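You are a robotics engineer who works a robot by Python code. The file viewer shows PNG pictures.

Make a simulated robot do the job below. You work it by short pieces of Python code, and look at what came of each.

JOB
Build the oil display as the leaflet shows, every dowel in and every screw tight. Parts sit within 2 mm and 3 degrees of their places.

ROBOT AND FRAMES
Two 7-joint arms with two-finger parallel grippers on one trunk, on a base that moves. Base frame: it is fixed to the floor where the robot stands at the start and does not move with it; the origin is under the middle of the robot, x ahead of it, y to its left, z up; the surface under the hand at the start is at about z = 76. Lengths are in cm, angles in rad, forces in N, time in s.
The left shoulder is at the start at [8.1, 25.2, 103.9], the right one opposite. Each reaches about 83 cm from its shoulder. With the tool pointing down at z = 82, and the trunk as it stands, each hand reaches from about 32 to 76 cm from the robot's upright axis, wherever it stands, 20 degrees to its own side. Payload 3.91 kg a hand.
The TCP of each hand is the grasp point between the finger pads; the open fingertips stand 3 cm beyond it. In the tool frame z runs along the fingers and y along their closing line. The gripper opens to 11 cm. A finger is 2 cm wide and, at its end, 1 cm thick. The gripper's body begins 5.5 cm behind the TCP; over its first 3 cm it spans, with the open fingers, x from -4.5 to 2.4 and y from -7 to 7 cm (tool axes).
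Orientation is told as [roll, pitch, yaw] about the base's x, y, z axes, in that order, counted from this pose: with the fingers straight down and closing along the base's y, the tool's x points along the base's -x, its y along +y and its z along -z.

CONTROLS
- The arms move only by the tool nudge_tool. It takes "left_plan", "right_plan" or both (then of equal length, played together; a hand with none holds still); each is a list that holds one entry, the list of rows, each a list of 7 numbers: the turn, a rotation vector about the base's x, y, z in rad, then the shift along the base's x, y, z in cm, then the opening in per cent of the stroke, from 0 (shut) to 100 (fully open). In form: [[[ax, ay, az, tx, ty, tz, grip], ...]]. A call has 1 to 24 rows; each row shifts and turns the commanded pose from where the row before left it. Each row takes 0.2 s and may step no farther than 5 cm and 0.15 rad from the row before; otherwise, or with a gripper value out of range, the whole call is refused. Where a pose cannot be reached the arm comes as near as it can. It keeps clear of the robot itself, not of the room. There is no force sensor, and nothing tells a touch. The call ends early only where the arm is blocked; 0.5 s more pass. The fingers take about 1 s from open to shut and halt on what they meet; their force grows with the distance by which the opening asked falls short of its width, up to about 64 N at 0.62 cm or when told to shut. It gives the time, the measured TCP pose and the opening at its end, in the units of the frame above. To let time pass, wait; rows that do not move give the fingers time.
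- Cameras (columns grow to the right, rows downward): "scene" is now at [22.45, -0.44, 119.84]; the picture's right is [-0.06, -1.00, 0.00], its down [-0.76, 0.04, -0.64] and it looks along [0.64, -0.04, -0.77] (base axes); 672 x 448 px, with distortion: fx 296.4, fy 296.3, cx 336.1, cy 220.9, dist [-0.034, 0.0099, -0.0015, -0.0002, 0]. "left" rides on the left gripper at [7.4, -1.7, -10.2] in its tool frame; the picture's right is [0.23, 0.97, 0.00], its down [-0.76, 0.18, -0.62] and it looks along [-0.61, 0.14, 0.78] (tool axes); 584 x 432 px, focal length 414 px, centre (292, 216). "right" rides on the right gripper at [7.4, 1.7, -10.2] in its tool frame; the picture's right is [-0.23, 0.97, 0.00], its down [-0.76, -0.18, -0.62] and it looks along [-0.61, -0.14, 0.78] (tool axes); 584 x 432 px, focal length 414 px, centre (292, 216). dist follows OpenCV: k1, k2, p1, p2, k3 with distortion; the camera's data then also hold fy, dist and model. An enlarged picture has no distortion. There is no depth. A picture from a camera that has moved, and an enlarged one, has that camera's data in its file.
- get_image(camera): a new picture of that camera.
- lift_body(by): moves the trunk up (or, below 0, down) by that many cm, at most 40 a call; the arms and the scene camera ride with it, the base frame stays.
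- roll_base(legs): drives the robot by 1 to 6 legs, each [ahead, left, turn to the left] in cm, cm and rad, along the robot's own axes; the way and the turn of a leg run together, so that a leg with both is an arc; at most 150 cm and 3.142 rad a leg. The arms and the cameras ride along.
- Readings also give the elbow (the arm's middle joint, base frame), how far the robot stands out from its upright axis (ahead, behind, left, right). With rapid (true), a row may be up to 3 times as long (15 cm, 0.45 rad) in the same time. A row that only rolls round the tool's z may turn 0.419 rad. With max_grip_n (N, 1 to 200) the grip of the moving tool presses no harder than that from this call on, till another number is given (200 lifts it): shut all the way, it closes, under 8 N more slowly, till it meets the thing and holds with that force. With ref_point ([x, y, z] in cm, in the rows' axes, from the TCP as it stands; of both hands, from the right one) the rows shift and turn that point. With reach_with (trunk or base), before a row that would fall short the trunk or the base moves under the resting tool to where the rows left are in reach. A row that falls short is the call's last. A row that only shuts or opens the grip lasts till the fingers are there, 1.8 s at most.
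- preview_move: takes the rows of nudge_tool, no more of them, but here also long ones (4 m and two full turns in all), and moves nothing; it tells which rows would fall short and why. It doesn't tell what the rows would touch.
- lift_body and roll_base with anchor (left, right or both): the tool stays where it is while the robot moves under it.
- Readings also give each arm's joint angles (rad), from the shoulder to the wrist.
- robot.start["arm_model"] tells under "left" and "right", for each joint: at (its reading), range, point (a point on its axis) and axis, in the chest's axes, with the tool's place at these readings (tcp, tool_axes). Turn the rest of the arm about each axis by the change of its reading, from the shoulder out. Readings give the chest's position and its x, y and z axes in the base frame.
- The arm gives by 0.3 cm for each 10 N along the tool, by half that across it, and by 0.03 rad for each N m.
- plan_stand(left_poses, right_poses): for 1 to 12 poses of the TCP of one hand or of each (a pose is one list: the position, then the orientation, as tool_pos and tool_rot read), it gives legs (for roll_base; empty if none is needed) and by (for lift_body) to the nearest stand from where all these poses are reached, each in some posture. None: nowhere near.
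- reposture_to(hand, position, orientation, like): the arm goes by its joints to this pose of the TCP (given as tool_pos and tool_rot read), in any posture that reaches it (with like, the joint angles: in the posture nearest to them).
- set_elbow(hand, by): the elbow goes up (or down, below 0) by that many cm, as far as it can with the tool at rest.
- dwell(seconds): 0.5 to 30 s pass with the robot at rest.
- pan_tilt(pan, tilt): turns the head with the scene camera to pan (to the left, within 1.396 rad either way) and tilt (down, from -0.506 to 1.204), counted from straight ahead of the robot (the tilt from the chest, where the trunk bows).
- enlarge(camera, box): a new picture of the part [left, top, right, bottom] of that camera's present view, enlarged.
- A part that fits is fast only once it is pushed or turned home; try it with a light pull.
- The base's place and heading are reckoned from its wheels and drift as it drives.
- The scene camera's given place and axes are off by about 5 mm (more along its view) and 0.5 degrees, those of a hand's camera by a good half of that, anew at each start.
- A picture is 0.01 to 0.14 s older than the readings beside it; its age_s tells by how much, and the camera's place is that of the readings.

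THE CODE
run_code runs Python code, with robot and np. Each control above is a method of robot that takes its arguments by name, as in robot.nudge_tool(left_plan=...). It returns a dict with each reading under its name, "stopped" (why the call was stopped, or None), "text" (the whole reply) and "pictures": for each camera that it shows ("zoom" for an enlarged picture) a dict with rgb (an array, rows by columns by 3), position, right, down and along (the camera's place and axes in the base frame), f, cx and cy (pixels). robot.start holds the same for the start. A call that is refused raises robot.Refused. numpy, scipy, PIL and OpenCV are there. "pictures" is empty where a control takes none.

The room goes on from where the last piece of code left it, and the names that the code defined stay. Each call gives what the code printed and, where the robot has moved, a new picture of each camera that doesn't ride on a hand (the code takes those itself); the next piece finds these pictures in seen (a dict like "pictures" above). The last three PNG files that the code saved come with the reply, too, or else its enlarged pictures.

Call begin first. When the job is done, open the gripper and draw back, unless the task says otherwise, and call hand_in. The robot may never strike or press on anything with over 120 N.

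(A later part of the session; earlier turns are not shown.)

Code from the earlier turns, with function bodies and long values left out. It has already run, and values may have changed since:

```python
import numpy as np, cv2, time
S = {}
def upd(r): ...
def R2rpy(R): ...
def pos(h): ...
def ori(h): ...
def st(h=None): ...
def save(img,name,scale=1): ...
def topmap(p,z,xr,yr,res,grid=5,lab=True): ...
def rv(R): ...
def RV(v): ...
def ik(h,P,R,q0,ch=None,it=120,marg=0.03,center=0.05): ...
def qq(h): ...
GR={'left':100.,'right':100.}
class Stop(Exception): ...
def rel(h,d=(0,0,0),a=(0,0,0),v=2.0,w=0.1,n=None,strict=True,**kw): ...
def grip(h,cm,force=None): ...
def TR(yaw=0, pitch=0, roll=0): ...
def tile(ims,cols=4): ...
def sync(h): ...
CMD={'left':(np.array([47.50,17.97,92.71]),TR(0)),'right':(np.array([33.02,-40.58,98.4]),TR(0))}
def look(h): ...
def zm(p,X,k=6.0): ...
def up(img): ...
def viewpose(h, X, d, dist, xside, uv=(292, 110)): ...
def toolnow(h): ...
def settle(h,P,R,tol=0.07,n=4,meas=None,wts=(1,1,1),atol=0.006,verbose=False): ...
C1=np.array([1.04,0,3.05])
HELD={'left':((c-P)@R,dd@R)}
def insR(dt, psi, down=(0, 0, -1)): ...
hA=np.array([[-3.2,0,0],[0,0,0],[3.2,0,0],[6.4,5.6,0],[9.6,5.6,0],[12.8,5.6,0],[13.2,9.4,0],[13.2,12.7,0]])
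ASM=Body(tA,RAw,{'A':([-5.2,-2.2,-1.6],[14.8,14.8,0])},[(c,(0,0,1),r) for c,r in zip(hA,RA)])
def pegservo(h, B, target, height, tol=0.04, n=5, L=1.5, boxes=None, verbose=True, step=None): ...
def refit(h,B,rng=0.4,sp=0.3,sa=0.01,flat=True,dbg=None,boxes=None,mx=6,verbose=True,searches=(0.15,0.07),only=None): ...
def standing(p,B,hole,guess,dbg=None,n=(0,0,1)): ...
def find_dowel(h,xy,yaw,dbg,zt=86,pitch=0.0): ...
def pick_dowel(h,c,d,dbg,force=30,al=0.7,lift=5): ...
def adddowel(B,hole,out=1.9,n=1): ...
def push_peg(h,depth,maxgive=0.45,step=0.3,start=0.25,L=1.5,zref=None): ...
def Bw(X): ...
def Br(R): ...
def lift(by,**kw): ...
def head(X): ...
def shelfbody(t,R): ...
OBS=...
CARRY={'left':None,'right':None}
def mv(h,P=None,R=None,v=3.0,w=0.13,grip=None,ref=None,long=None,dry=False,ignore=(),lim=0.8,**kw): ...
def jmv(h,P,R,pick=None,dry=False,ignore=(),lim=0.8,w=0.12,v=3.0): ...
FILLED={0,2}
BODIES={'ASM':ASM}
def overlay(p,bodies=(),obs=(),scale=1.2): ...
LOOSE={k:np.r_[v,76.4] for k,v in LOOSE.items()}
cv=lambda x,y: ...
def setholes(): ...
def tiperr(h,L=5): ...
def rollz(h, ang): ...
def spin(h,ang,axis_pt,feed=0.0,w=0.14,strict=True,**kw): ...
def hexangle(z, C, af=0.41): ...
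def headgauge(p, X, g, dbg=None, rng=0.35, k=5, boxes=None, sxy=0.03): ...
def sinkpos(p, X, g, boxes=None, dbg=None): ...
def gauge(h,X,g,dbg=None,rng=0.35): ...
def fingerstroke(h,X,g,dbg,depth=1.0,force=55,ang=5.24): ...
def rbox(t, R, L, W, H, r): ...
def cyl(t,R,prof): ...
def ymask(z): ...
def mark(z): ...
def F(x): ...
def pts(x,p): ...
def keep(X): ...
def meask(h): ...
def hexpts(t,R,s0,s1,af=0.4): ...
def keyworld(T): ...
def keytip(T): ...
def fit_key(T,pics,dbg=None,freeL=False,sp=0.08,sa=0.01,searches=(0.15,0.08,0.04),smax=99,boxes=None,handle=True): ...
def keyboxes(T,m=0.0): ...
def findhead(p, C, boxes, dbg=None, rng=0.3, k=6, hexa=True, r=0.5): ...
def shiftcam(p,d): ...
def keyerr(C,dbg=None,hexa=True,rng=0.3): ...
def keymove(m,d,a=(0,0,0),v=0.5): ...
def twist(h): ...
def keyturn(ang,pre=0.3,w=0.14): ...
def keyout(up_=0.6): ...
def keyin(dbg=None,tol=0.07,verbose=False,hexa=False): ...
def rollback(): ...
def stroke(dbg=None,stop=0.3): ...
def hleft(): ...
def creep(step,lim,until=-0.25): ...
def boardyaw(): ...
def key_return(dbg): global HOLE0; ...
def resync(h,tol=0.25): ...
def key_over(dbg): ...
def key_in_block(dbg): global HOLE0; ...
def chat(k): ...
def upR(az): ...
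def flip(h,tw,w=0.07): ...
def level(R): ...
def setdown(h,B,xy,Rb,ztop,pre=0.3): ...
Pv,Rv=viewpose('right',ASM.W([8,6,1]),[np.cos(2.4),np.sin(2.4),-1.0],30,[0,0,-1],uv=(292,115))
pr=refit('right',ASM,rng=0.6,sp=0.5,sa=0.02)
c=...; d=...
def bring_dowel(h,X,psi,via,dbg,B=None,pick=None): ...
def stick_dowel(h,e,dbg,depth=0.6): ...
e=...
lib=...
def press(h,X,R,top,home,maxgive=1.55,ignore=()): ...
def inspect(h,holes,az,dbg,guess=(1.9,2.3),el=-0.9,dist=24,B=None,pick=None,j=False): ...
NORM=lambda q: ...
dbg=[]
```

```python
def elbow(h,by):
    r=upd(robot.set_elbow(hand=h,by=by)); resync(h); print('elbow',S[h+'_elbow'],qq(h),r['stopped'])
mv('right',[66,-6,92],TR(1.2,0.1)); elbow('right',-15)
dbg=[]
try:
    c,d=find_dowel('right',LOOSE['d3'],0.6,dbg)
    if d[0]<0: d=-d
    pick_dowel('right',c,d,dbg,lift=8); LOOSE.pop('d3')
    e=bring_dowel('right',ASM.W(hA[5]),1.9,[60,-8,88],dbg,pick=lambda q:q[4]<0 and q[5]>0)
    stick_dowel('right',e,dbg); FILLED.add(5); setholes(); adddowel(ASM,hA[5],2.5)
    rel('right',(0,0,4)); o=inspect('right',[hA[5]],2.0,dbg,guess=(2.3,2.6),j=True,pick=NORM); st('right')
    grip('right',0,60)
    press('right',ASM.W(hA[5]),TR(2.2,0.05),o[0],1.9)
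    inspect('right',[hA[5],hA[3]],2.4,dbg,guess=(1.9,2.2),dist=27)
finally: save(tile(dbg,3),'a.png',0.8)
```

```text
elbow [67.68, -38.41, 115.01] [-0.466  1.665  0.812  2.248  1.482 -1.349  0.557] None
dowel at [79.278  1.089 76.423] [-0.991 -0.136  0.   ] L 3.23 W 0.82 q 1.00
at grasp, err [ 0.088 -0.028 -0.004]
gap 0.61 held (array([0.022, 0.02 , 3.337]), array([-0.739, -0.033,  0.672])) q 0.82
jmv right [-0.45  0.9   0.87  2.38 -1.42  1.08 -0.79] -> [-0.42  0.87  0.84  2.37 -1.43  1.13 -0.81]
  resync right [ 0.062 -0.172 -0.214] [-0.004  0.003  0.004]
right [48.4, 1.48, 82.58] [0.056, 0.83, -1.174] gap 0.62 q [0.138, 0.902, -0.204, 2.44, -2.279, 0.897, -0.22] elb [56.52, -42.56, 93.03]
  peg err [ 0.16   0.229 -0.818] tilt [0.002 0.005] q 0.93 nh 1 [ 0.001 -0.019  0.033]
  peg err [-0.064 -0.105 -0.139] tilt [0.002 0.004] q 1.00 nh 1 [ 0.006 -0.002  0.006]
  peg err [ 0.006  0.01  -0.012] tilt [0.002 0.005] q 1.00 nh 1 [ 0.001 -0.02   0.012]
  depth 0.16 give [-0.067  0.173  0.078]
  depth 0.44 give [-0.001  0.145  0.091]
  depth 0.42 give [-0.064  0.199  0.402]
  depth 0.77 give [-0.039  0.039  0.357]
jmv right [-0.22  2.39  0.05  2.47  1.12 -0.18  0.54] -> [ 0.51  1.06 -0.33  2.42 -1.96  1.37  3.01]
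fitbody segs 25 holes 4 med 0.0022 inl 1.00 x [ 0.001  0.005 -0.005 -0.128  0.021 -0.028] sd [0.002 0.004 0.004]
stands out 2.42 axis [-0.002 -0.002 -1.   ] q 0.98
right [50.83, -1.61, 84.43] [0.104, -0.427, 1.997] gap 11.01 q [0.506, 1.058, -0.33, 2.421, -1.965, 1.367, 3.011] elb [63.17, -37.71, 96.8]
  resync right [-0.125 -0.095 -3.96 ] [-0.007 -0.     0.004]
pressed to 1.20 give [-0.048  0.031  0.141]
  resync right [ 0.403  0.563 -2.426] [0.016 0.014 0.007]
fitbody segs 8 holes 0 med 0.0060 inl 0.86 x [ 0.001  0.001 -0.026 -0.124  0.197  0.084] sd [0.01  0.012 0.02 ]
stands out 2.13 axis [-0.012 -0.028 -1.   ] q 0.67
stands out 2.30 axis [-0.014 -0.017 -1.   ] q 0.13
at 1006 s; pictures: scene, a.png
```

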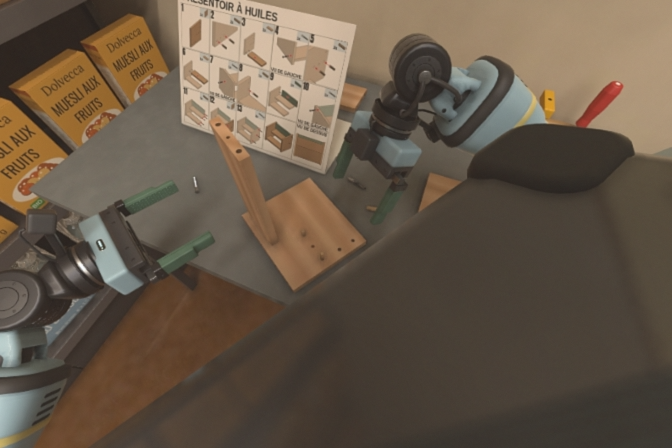

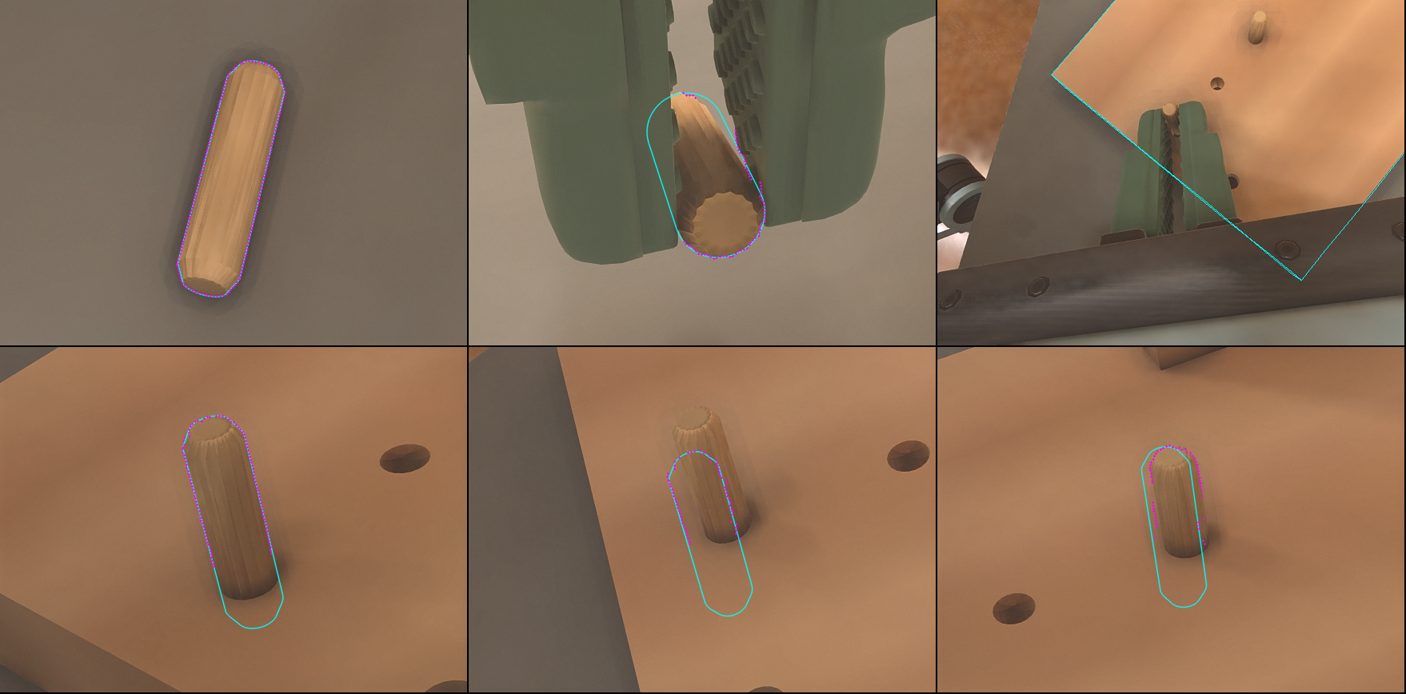

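```python
lib = r'''
LOG=[]; SLACK={'left':1.0,'right':1.0}
def run(h,rows,strict=True,**kw):
    r=None
    for i in range(0,len(rows),24):
        ch=[[float(x) for x in row] for row in rows[i:i+24]]
        d0=pos(h)-CMD[h][0]; a0=rv(ori(h)@CMD[h][1].T); pushed=np.linalg.norm(np.sum([row[3:6] for row in ch],0))
        r=upd(robot.nudge_tool(**{h+'_plan':[ch]},**kw)); GR[h]=ch[-1][6]
        P,R=CMD[h]
        for row in ch: P=P+np.array(row[3:6]); R=RV(row[:3])@R
        CMD[h]=(P,R)
        odd=[l for l in r['text'].split('\n') if not l.startswith(('time','left_','right_','left joints allow','right joints allow','trunk travel','robot x','stands out','chest','head pan'))]
        if odd: print('REPLY:',odd); LOG.append(r['text'])
        dd=np.linalg.norm(pos(h)-P-d0); da=np.linalg.norm(rv(ori(h)@R.T)-a0)
        if r['stopped'] or any('short' in l for l in odd) or dd>SLACK[h] or da>0.1:
            print('STOPPED:',r['stopped'],'off by',pos(h)-P,da); sync(h)
            if strict: raise Stop('move not completed')
            break
    return r
'''
open('lib36.py','w').write(lib); exec(lib)
st(); print(S['text'])
dbg=[]; p=refit('right',ASM,rng=1.6,sp=1.5,sa=0.1,searches=(0.6,0.3,0.15,0.07),dbg=dbg); print(ASM.t,rv(ASM.R@upR(-0.5).T))
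standing(p,ASM,hA[5],[2.1,2.5],dbg); standing(p,ASM,hA[3],[1.9,2.3],dbg)
save(tile([up(i) for i in dbg],3),'a.png',0.8)
```

```text
left [38.7, 24.94, 92.69] [-0.028, 1.516, 2.598] gap 11.0 q [0.998, 0.447, -0.7, 1.702, 1.951, -0.85, 1.957] elb [-6.65, 23.87, 88.39]
right [56.03, 1.23, 90.73] [0.096, -0.423, 2.405] gap 11.02 q [0.831, 0.925, -0.274, 2.187, -1.662, 1.742, 2.546] elb [64.53, -30.86, 95.65]
time: 1005.7
left_tool_pos: [38.7, 24.94, 92.69]
left_tool_rot: [-0.028, 1.516, 2.598]
left_finger_gap: 11.0
left_joint angles: [0.998, 0.447, -0.7, 1.702, 1.951, -0.85, 1.957]
left_elbow: [-6.65, 23.87, 88.39]
right_tool_pos: [56.03, 1.23, 90.73]
right_tool_rot: [0.096, -0.423, 2.405]
right_finger_gap: 11.02
right_joint angles: [0.831, 0.925, -0.274, 2.187, -1.662, 1.742, 2.546]
right_elbow: [64.53, -30.86, 95.65]
right joints allow a turn about the tool's z of: [0.349, -5.411]
trunk travel left (down, up): [-40.2, 11.3]
robot x, y, heading: [12.5, -16.7, 0.996]
stands out: [56.3, 29.0, 45.7, 59.4]
chest position: [14.96, -13.0, 114.63]
chest axes: [[0.4833, 0.7516, -0.4488], [-0.8411, 0.5408, 0.0], [0.2427, 0.3776, 0.8936]]
head pan, tilt: [-0.663, 1.018]
fitbody segs 19 holes 3 med 0.0032 inl 0.99 x [ 0.002  0.003 -0.049  0.004  0.592  0.012] sd [0.003 0.004 0.003]
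[49.094 18.901 77.637] [-0.002 -0.003 -0.087]
stands out 2.36 axis [ 0.003 -0.002 -1.   ] q 0.94
stands out 1.90 axis [ 0.005 -0.001 -1.   ] q 0.98
at 1006 s; pictures: a.png
```

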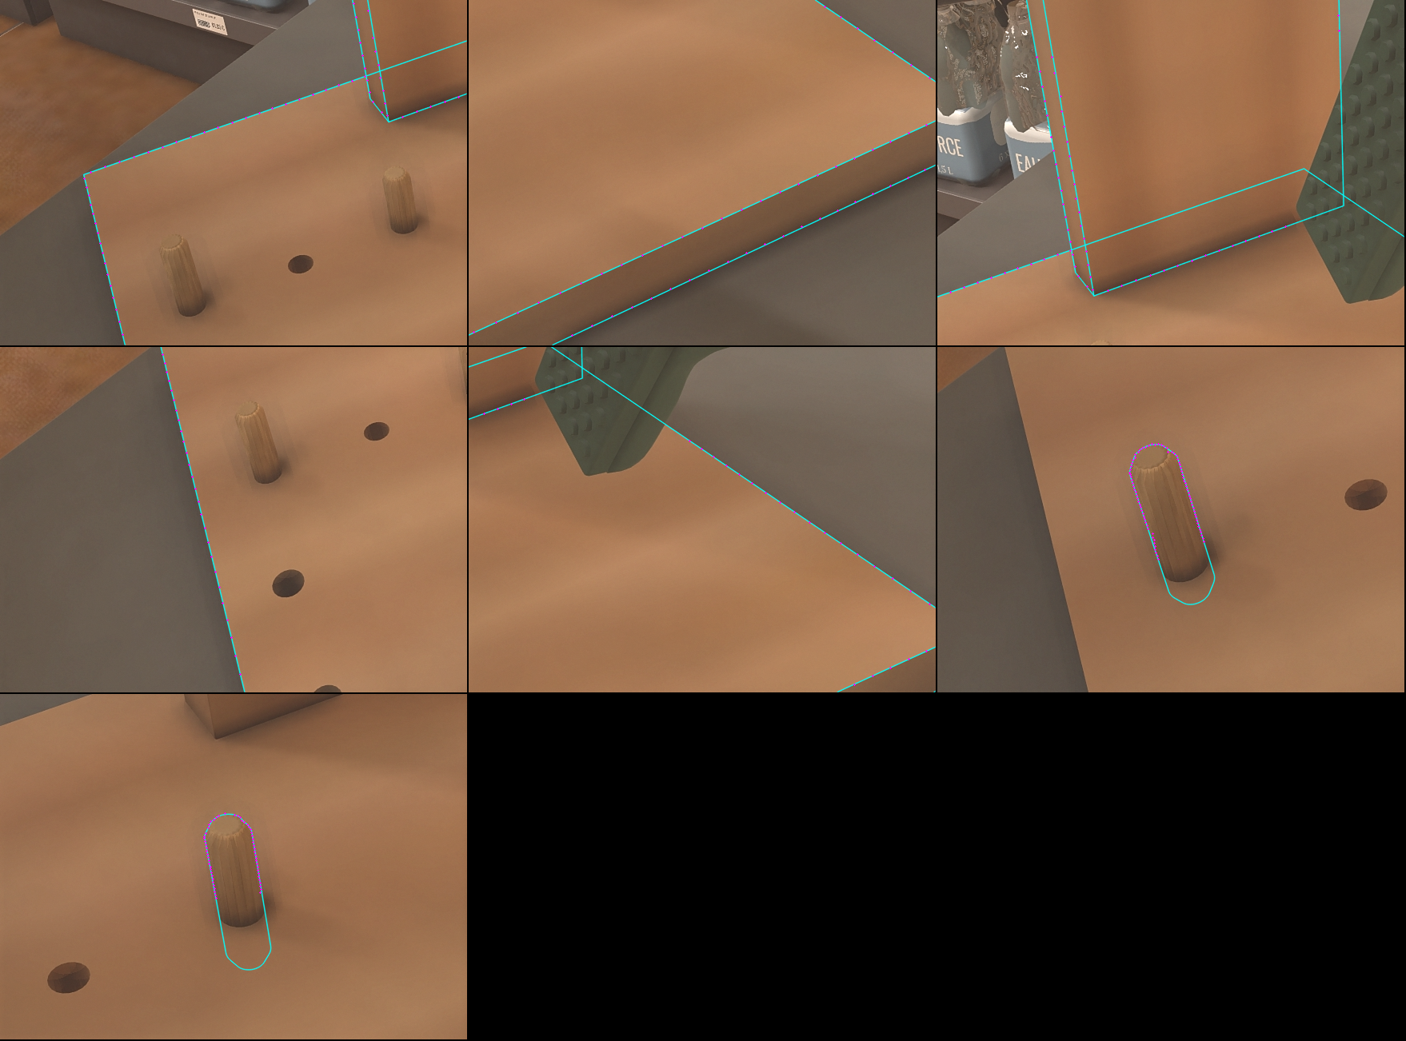

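```python
lib = r'''
def repost(h,P,R,like):
    r=upd(robot.reposture_to(hand=h,position=[float(x) for x in P],orientation=[float(x) for x in R2rpy(R)],like=[float(x) for x in like])); CMD[h]=toolnow(h)
    if r['stopped']: raise Stop(r['text'])
    st(h)
def home(h,rel_=(42,-30,-14),yaw=0.3,pitch=0.25):
    s=1 if h=='right' else -1; P=Bw([rel_[0],rel_[1]*s,S['chest position'][2]+rel_[2]]); R=Br(TR(yaw*s,pitch))
    q,e1,e2=ik(h,P,R,np.array([1.5,1.2,-0.95,2.1,1.6,-1.6,0.5]),center=0.02)
    if NORM(qq(h)) and qq(h)[0]>0.5: mv(h,P,R); st(h)
    else: repost(h,P,R,q)
'''
open('lib37.py','w').write(lib); exec(lib)
mv('right',[64,-10,93]); mv('right',[68,-16,96],TR(2.0,0.5))
print(Bw([42,-38,100]))
home('right',(42,-38,-13))
dbg=[]
try:
    grip('right',0,60); mv('right',[56,-4,90],TR(2.0,0.1))
    press('right',ASM.W(hA[5]),TR(2.2,0.05),2.36,1.9)
    inspect('right',[hA[5],hA[3]],2.4,dbg,guess=(1.9,2.2),dist=27); st('right')
finally: save(tile(dbg,3),'a.png',0.8)
```

```text
[ 67.227  -2.108 100.   ]
right [67.34, -2.06, 101.91] [0.003, -0.254, 1.295] gap 11.02 q [1.553, 1.41, -0.831, 2.183, 1.555, -1.599, 0.445] elb [68.56, -36.39, 112.06]
  resync right [-0.23   0.039 -0.129] [-0.001 -0.005 -0.002]
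pressed to 1.85 give [-0.068  0.207  1.778]
STOPPED: None off by [ 0.151 -0.041  0.11 ] 0.012727920009002674
Traceback (most recent call last):
  File "code116", line 22, in <module>
    finally: save(tile(dbg,3),'a.png',0.8)
                  ~~~~^^^^^^^
ValueError: max() iterable argument is empty
at 1028 s; pictures: scene
```

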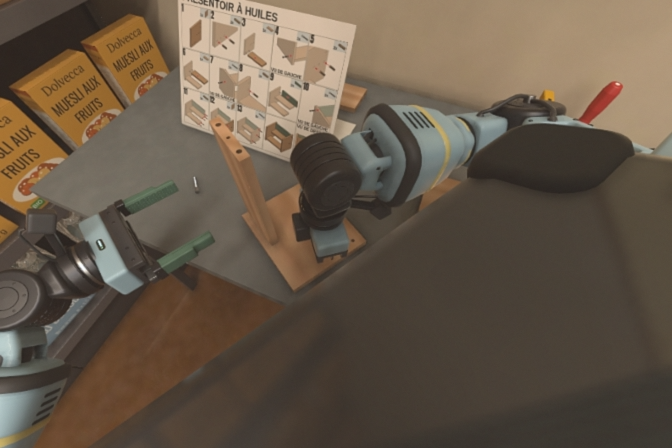

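```python
src=open('lib36.py').read().replace("dd=np.linalg.norm(pos(h)-P-d0); da=np.linalg.norm(rv(ori(h)@R.T)-a0)","dd=min(np.linalg.norm(pos(h)-P-d0),np.linalg.norm(pos(h)-P)); da=min(np.linalg.norm(rv(ori(h)@R.T)-a0),np.linalg.norm(rv(ori(h)@R.T)))")
src+='''
def show(ims,cols=3,scale=0.8,name='a.png'):
    save(tile(ims,cols) if len(ims) else np.zeros((4,4,3),np.uint8),name,scale)
'''
open('lib36.py','w').write(src); exec(src)
dbg=[]
try:
    rel('right',(0,0,4)); resync('right')
    inspect('right',[hA[5],hA[3]],2.4,dbg,guess=(1.9,2.2),dist=27); st('right')
    ASM.extra=[]; adddowel(ASM,hA[3]); adddowel(ASM,hA[5])
    home('right',(46,-34,-18))
    head([95,12,77]); sc=look('scene'); dbg.append(topmap(sc,77.6,(78,106),(-5,30),0.06))
finally: show(dbg)
```

```text
fitbody segs 18 holes 3 med 0.0023 inl 1.00 x [ 0.002  0.002  0.001 -0.066  0.077  0.019] sd [0.004 0.004 0.004]
stands out 1.91 axis [ 0.002 -0.004 -1.   ] q 0.97
stands out 1.90 axis [ 0.005 -0.001 -1.   ] q 0.93
right [55.25, 2.22, 90.54] [0.099, -0.429, 2.397] gap 11.02 q [1.306, 1.216, -0.944, 2.182, 1.644, -1.326, -0.565] elb [69.22, -31.9, 105.88]
right [65.97, 3.49, 96.76] [0.004, -0.252, 1.288] gap 11.02 q [1.503, 1.216, -0.908, 2.117, 1.37, -1.578, 0.529] elb [69.68, -31.05, 108.51]
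at 1035 s; pictures: scene, a.png
```

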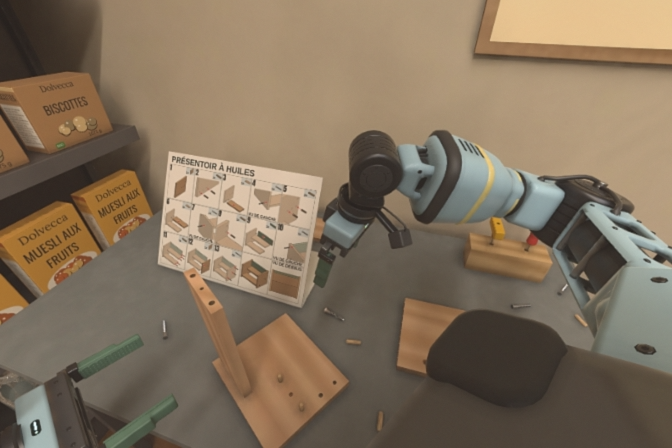

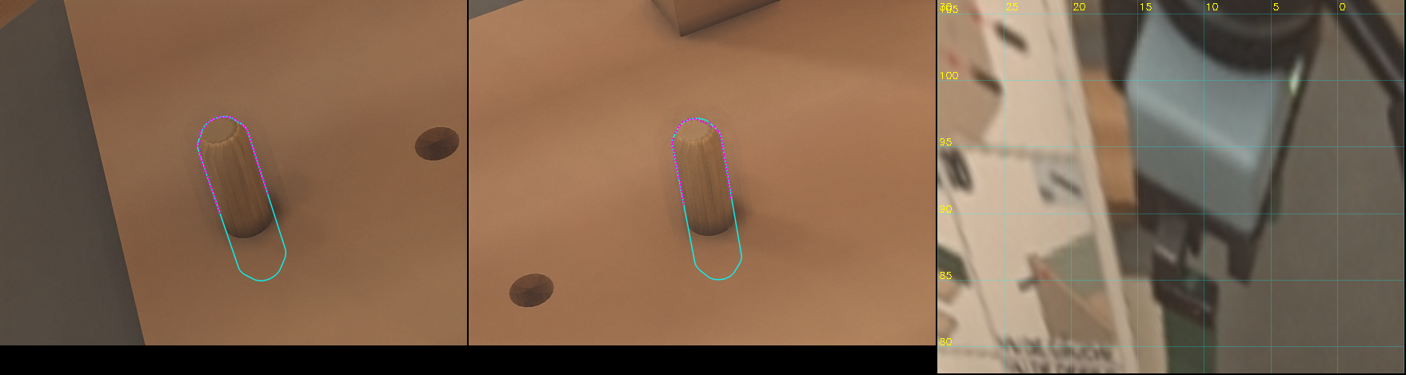

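```python
yaw=-0.06; ez=np.array([-np.sin(yaw),np.cos(yaw),0]); ey=np.array([0,0,1.]); SH=shelfbody([95.6,13.0,76.82],np.stack([np.cross(ey,ez),ey,ez],1))
mv('right',[74,-6,94],TR(0.9,0.5)); mv('right',[86,3,88],TR(0.95,0.65),lim=2); st('right')
dbg=[]; p=refit('right',SH,rng=1.5,sp=1.5,sa=0.06,searches=(0.5,0.2,0.08),dbg=dbg,boxes=OBS['leaflet']); print(SH.t,SH.R[:,2])
show([up(overlay(p,[SH],['leaflet']))]+[up(i) for i in dbg],3)
```

```text
right [86.14, 3.1, 87.93] [0.002, -0.649, 0.949] gap 11.02 q [1.323, 1.33, -1.037, 1.663, 1.112, -0.826, 0.483] elb [68.41, -34.77, 108.05]
fitbody segs 20 holes 6 med 0.0082 inl 0.95 x [ 0.001 -0.    -0.007  0.285 -0.271 -0.098] sd [0.008 0.011 0.007]
[95.802 12.734 76.82 ] [0.067 0.998 0.   ]
at 1038 s; pictures: scene, a.png
```

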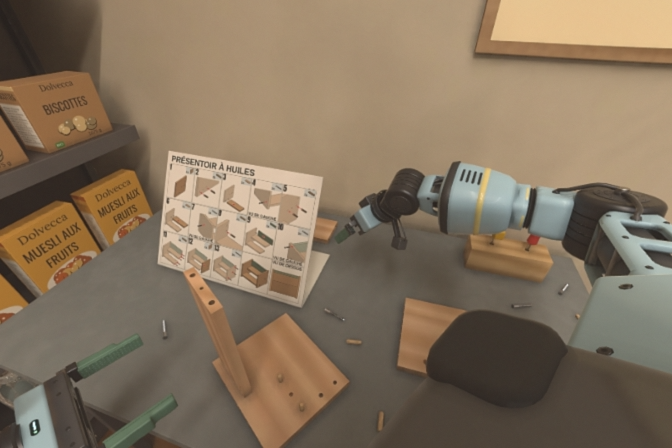

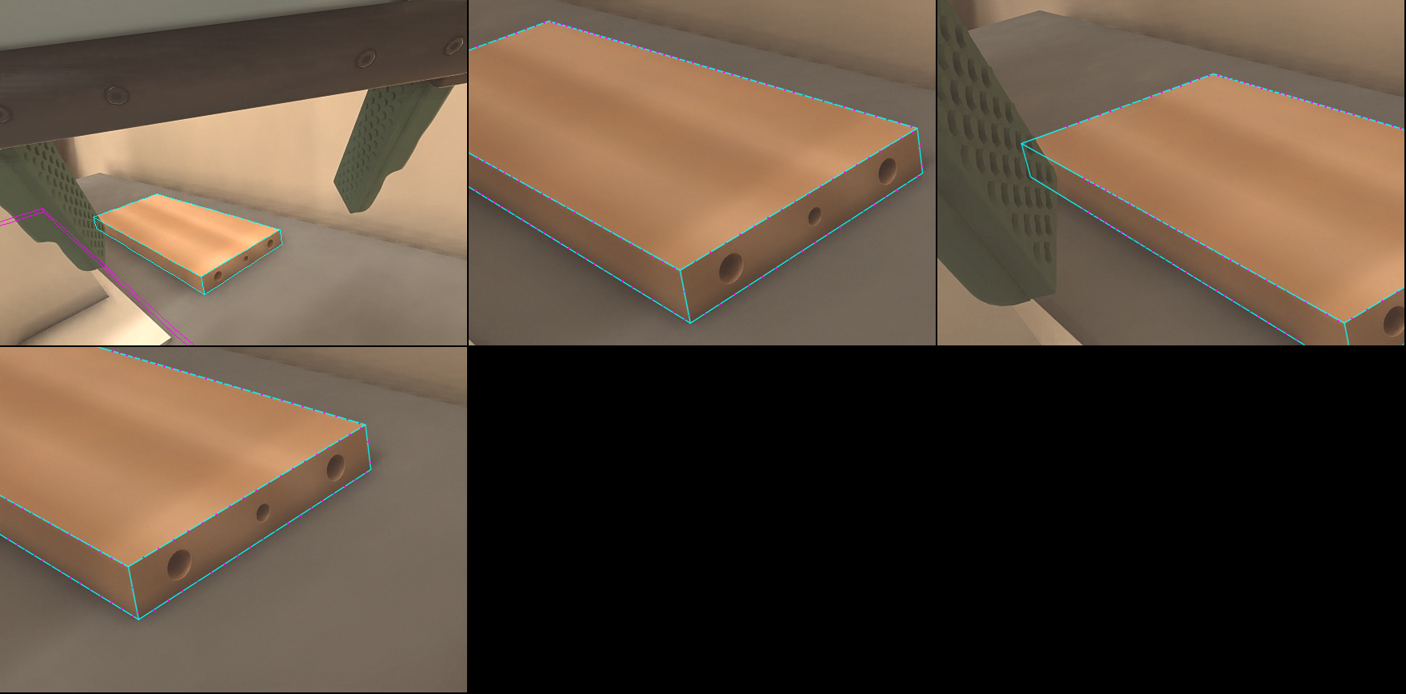

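```python
grip('right',0,60); BODIES['SH']=SH
Rd=TR(1.0,0.68); tipp=SH.W([0,0.8,2.5]); Pd=tipp-Rd@C1
mv('right',Pd+[0,0,2.5],Rd,lim=1.5); mv('right',Pd+[0,0,0.6],Rd,v=1,ignore=[('tip','SH')]); print(settle('right',Pd+[0,0,0.5],Rd,tol=0.15,atol=0.02,n=2)); st('right')
off=toolnow('right')[0]-CMD['right'][0]; rel('right',(0,0,-1.0),v=0.2); print('give',toolnow('right')[0]-CMD['right'][0]-off)
dv=-8*SH.R[:,2]; rel('right',dv,v=0.8); print('give',toolnow('right')[0]-CMD['right'][0]-off)
SH.t=SH.t+dv; p=look('right'); sc=look('scene'); show([up(overlay(p,[SH])),overlay(zm(sc,SH.W([0,0,8]),4),[SH])],2,1.1)
```

```text
(array([-0.045, -0.054, -0.116]), array([ 0.002,  0.002, -0.   ]))
right [95.33, 14.28, 81.32] [-0.003, -0.679, 1.003] gap 0.0 q [1.503, 0.749, -0.967, 0.696, 1.285, -0.744, -0.204] elb [67.11, -16.61, 102.01]
give [ 0.021 -0.018  0.259]
give [0.082 0.085 0.338]
at 1046 s; pictures: scene, a.png
```

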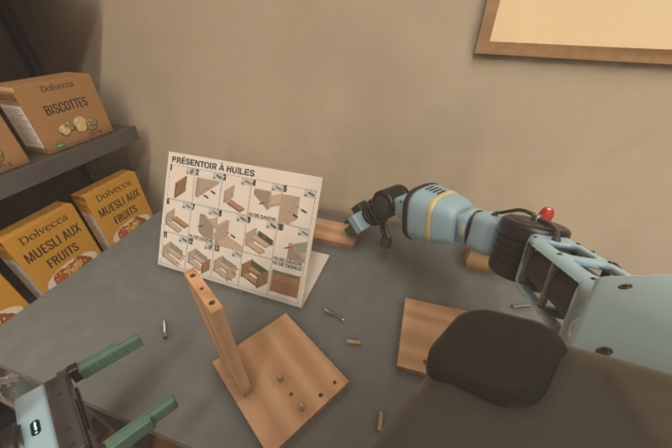

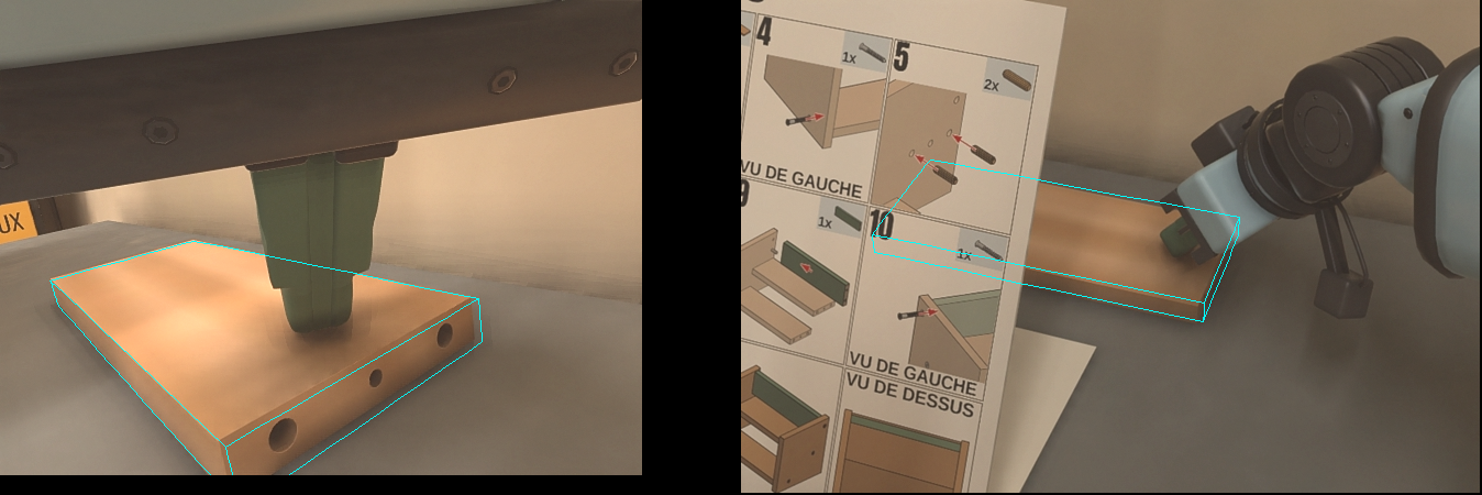

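```python
import time, inspect as _insp, os
print(os.getcwd(), sorted(os.listdir('.'))[:200])
print(pos('right'), ori('right'), qq('right'))
print(pos('left'), ori('left'), qq('left'))
print(SH.t, SH.R)
print(list(OBS.keys()), list(BODIES.keys()))
```

```text
/workdir/runs/start0 ['.link', '.mark', '.new', '.shown', 'a.png', 'around.png', 'b.png', 'cal.pkl', 'left.png', 'lib0.py', 'lib1.py', 'lib10.py', 'lib11.py', 'lib12.py', 'lib13.py', 'lib14.py', 'lib15.py', 'lib16.py', 'lib17.py', 'lib18.py', 'lib19.py', 'lib2.py', 'lib20.py', 'lib21.py', 'lib22.py', 'lib23.py', 'lib24.py', 'lib25.py', 'lib26.py', 'lib27.py', 'lib28.py', 'lib29.py', 'lib3.py', 'lib30.py', 'lib31.py', 'lib32.py', 'lib33.py', 'lib34.py', 'lib35.py', 'lib36.py', 'lib37.py', 'lib4.py', 'lib5.py', 'lib6.py', 'lib7.py', 'lib8.py', 'lib9.py', 'map.png', 'n.png', 'now.json', 'pics', 'printed.txt', 'right.png', 'z0.png', 'z1.png', 'z2.png']
[94.94  6.5  80.6 ] [[-0.416 -0.841  0.345]
 [-0.649  0.541  0.536]
 [-0.637 -0.002 -0.771]] [ 1.321  1.007 -0.963  1.025  1.342 -0.681 -0.106]
[38.56 24.9  92.83] [[ 0.046 -0.492  0.869]
 [-0.028 -0.87  -0.491]
 [ 0.999 -0.002 -0.054]] [ 0.995  0.445 -0.7    1.698  1.951 -0.852  1.953]
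[95.267  4.752 76.82 ] [[-0.998  0.     0.067]
 [ 0.067  0.     0.998]
 [ 0.     1.     0.   ]]
['table', 'wall', 'leaflet', 'holder', 'red', 'store', 'B', 'rail', 'stool', 'round', 'yellow'] ['ASM', 'SH']
at 1046 s; pictures: none, as the robot has not moved
```

```python
tot=0
for i in range(38):
    s=open(f'lib{i}.py').read(); tot+=len(s); 
    import re
    print(i,len(s),re.findall(r'^(?:def|class) (\w+)',s,flags=re.M))
print(tot)
```

```text
0 889 ['upd', 'rpy2R', 'R2rpy', 'pos', 'ori', 'Rz', 'Ry', 'Rx', 'unit', 'st']
1 2502 ['zoom', 'save', 'camR', 'proj', 'ray', 'onz', 'onplane', 'topmap']
2 3892 ['chestT', 'fk_chest', 'fk', 'rv', 'RV', 'ik', 'qq', 'margin', 'mkrows', 'Stop', 'run', 'prev', 'err', 'go', 'rel', 'grip', 'shot', 'TR']
3 3105 ['zoomat', 'patch', 'samp', 'findhole', 'tile']
4 1061 ['run', 'sync', 'go', 'rec', 'norm_xy']
5 1338 ['fused', 'setpose', 'look', 'zm', 'up', 'aimR', 'viewpose', 'gain']
6 1201 ['pnp', 'locate']
7 5247 ['handboxes', 'occl', 'blurred', 'find_edge', 'boxsegs', 'fit_segs', 'allhands']
8 1537 ['blob', 'toolnow', 'settle']
9 2140 ['swing_twist', 'pathrows', 'okrows', 'mv', 'chain', 'pickpose']
10 4055 ['basis', 'revpts', 'hull', 'hulldist', 'hull_edges', 'fit_hull', 'fit_dowel']
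11 283 ['insR', 'pegboxes']
12 5053 ['Body', 'bodysegs', 'tiles', 'bodytiles', 'fitbody', 'recam', 'loc']
13 1610 ['bodytiles', 'tiles', 'loc', 'repose']
14 5527 ['bodysegs', 'coarse', 'fitbody', 'loc', 'pegservo']
15 3027 ['find_dowel', 'pick_dowel', 'adddowel', 'push_peg', 'press']
16 1003 ['fit_dowel', 'watch']
17 1618 ['basepose', 'drive', 'Bw', 'Br', 'lift', 'head']
18 1043 ['sethb', 'held', 'place', 'track', 'bodyservo']
19 6779 ['obox', 'handsph', 'armsph', 'boxdist', 'bodypts', 'clearance', 'guard', 'shorten', 'mv', 'iks', 'jrows', 'jmv']
20 942 ['shiftworld', 'delta', 'overlay']
21 2373 ['fit_screw', 'screw_on_table', 'down_to_screw', 'take_screw']
22 1000 ['fit_screw']
23 2313 ['spin', 'hexangle', 'headgauge']
24 1396 ['sinkpos', 'gauge', 'fingerstroke']
25 458 ['rbox', 'cyl']
26 938 ['hexpts', 'keyworld', 'keytip', 'fit_key']
27 1384 ['keyboxes', 'findhead', 'shiftcam']
28 486 ['keyerr', 'keymove']
29 2410 ['twist', 'keyturn', 'keyout', 'keyin', 'rollback', 'stroke']
30 1545 ['keyin', 'rollback', 'stroke']
31 228 ['stroke', 'hleft']
32 1417 ['resync', 'key_over', 'key_in_block']
33 813 ['upR', 'flip', 'level', 'setdown']
34 636 ['bring_dowel', 'stick_dowel']
35 1008 ['press', 'inspect']
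36 1237 ['run', 'show']
37 555 ['repost', 'home']
74049
at 1046 s; pictures: none, as the robot has not moved
```

```python
import ast
defs={}
for i in range(38):
    s=open(f'lib{i}.py').read()
    try: t=ast.parse(s)
    except Exception as e: print('ERR',i,e); continue
    for n in t.body:
        if isinstance(n,(ast.FunctionDef,ast.ClassDef)):
            defs[n.name]=(i,ast.get_source_segment(s,n))
def src(*names):
    for n in names:
        if n in defs: print(f'# lib{defs[n][0]}\n'+defs[n][1])
        else: print('## no source for',n, 'exists' if n in globals() else 'missing')
src('upd','rpy2R','pos','ori','st','save','proj','ray','onz','onplane','topmap','ik','mkrows','run','err','go','rel','grip','TR','sync','look','zm','up','aimR','viewpose','toolnow','settle','pathrows','okrows','mv','chain','pickpose','iks','jmv','repost','home','resync','show')
```

```text
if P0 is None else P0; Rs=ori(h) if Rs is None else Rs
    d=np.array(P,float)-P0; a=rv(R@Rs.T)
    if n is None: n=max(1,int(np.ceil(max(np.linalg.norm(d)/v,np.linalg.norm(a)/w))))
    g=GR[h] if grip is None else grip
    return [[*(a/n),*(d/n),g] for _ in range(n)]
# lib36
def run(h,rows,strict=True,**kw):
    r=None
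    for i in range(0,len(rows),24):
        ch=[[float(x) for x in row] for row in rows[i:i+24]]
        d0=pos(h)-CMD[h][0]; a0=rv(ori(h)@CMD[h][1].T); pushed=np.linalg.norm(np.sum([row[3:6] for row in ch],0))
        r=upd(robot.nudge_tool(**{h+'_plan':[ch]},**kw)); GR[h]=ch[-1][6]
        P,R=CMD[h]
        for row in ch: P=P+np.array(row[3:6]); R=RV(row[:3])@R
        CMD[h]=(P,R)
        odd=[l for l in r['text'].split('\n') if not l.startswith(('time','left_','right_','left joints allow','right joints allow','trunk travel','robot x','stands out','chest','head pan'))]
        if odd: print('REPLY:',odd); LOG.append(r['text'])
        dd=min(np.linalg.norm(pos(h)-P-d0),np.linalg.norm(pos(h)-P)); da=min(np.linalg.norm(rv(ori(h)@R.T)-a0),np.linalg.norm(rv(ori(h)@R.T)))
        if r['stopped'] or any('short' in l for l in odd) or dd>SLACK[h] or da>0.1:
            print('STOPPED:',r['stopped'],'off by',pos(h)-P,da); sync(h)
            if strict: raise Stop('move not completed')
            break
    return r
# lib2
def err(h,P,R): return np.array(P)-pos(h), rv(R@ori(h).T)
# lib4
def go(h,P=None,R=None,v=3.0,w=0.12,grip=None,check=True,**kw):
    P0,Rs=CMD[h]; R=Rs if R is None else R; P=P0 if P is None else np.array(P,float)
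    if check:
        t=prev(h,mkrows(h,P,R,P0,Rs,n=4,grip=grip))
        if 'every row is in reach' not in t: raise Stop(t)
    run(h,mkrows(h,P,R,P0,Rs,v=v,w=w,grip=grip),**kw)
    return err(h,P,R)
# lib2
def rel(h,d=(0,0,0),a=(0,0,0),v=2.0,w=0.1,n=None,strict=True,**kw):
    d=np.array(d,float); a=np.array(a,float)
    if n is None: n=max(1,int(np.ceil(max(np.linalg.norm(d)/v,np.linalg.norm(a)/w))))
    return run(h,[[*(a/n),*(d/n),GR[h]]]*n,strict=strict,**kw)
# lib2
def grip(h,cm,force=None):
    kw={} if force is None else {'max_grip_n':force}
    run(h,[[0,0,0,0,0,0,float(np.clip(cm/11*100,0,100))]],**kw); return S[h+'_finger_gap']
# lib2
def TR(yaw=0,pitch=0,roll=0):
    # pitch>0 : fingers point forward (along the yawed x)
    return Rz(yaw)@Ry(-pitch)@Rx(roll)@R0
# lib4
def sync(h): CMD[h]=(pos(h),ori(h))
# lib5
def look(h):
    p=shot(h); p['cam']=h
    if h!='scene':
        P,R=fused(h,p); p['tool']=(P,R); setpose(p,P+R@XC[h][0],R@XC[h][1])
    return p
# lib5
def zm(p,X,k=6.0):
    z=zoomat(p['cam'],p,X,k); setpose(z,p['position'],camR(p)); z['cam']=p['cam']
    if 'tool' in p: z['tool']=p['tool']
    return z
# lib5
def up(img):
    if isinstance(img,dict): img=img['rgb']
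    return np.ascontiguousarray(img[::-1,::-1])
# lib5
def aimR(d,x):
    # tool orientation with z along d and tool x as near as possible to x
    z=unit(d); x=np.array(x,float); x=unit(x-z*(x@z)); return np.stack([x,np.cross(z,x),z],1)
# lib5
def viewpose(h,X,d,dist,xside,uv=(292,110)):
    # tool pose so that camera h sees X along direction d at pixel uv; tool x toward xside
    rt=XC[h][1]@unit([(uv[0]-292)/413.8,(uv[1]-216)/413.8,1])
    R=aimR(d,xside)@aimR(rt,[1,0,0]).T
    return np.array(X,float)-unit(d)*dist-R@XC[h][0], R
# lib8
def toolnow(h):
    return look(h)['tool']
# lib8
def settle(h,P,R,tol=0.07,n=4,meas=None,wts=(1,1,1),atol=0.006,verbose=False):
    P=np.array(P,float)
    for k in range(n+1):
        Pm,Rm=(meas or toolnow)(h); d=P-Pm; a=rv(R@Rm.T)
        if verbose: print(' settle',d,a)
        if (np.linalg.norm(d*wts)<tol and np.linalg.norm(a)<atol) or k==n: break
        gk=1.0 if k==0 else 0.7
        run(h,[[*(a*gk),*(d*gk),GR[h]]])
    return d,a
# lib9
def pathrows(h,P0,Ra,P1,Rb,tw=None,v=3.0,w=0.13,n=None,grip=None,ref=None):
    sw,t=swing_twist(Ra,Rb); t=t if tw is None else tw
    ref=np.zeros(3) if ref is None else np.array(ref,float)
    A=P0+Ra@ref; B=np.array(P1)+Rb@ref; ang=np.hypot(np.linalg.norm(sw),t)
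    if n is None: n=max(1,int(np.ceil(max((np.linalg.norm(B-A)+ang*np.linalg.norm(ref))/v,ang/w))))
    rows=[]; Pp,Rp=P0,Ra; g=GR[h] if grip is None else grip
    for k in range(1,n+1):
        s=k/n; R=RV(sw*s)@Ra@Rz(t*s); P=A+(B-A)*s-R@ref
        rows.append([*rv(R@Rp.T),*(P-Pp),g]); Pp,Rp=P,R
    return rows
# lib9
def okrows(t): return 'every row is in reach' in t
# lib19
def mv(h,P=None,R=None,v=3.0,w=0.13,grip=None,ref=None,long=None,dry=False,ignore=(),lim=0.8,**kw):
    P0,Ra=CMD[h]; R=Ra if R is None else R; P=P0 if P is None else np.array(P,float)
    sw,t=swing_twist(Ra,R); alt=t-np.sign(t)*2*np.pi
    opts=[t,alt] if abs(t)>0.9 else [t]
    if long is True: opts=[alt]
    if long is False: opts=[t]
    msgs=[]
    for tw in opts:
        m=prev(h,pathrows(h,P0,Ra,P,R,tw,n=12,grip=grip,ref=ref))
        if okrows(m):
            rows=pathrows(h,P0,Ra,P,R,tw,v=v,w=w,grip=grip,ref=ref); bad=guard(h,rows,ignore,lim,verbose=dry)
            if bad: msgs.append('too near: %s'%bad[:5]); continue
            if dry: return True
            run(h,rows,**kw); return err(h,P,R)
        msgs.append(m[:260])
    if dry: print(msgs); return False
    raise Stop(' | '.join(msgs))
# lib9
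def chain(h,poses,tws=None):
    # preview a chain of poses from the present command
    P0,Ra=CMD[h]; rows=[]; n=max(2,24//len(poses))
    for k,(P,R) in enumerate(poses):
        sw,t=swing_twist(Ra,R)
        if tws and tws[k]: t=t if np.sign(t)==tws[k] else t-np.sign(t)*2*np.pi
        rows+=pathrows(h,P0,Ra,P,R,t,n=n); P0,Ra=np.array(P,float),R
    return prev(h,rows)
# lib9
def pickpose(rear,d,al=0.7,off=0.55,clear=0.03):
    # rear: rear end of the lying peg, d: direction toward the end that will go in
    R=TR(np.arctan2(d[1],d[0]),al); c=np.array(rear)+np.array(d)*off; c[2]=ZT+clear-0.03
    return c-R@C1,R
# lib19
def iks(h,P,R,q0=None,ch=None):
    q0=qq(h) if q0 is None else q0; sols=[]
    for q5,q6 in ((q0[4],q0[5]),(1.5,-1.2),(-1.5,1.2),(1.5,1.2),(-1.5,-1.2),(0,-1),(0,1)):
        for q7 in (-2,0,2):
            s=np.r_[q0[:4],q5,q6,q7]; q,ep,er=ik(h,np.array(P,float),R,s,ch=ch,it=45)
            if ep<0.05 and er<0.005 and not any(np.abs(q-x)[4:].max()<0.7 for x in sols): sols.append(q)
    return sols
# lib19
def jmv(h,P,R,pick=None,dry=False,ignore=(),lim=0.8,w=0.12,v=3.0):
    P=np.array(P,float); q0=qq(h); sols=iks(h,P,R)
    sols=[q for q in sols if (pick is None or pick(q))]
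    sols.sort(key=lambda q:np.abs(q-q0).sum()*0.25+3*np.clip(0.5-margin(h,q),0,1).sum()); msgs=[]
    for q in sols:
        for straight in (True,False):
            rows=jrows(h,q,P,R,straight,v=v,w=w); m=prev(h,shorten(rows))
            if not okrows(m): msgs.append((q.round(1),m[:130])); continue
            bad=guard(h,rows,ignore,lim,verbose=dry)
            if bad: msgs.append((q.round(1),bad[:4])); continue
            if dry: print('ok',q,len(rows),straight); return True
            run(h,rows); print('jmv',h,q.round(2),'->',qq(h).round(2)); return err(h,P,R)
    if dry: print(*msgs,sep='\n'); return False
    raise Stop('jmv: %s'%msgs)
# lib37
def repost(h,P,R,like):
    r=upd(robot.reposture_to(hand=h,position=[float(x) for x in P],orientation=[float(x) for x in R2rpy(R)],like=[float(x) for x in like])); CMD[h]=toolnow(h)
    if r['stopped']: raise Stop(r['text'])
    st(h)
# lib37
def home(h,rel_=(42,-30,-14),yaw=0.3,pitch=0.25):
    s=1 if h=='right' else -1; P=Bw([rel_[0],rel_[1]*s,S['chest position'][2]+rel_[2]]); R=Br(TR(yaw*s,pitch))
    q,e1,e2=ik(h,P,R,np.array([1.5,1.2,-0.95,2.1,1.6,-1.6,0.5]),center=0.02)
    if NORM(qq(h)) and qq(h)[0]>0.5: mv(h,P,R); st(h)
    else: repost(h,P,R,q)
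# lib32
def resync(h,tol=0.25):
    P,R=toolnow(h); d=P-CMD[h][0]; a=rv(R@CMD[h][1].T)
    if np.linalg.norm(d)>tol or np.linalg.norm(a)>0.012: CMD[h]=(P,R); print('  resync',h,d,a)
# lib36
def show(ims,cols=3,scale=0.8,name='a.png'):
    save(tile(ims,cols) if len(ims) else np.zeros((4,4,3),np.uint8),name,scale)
at 1046 s; pictures: none, as the robot has not moved
```

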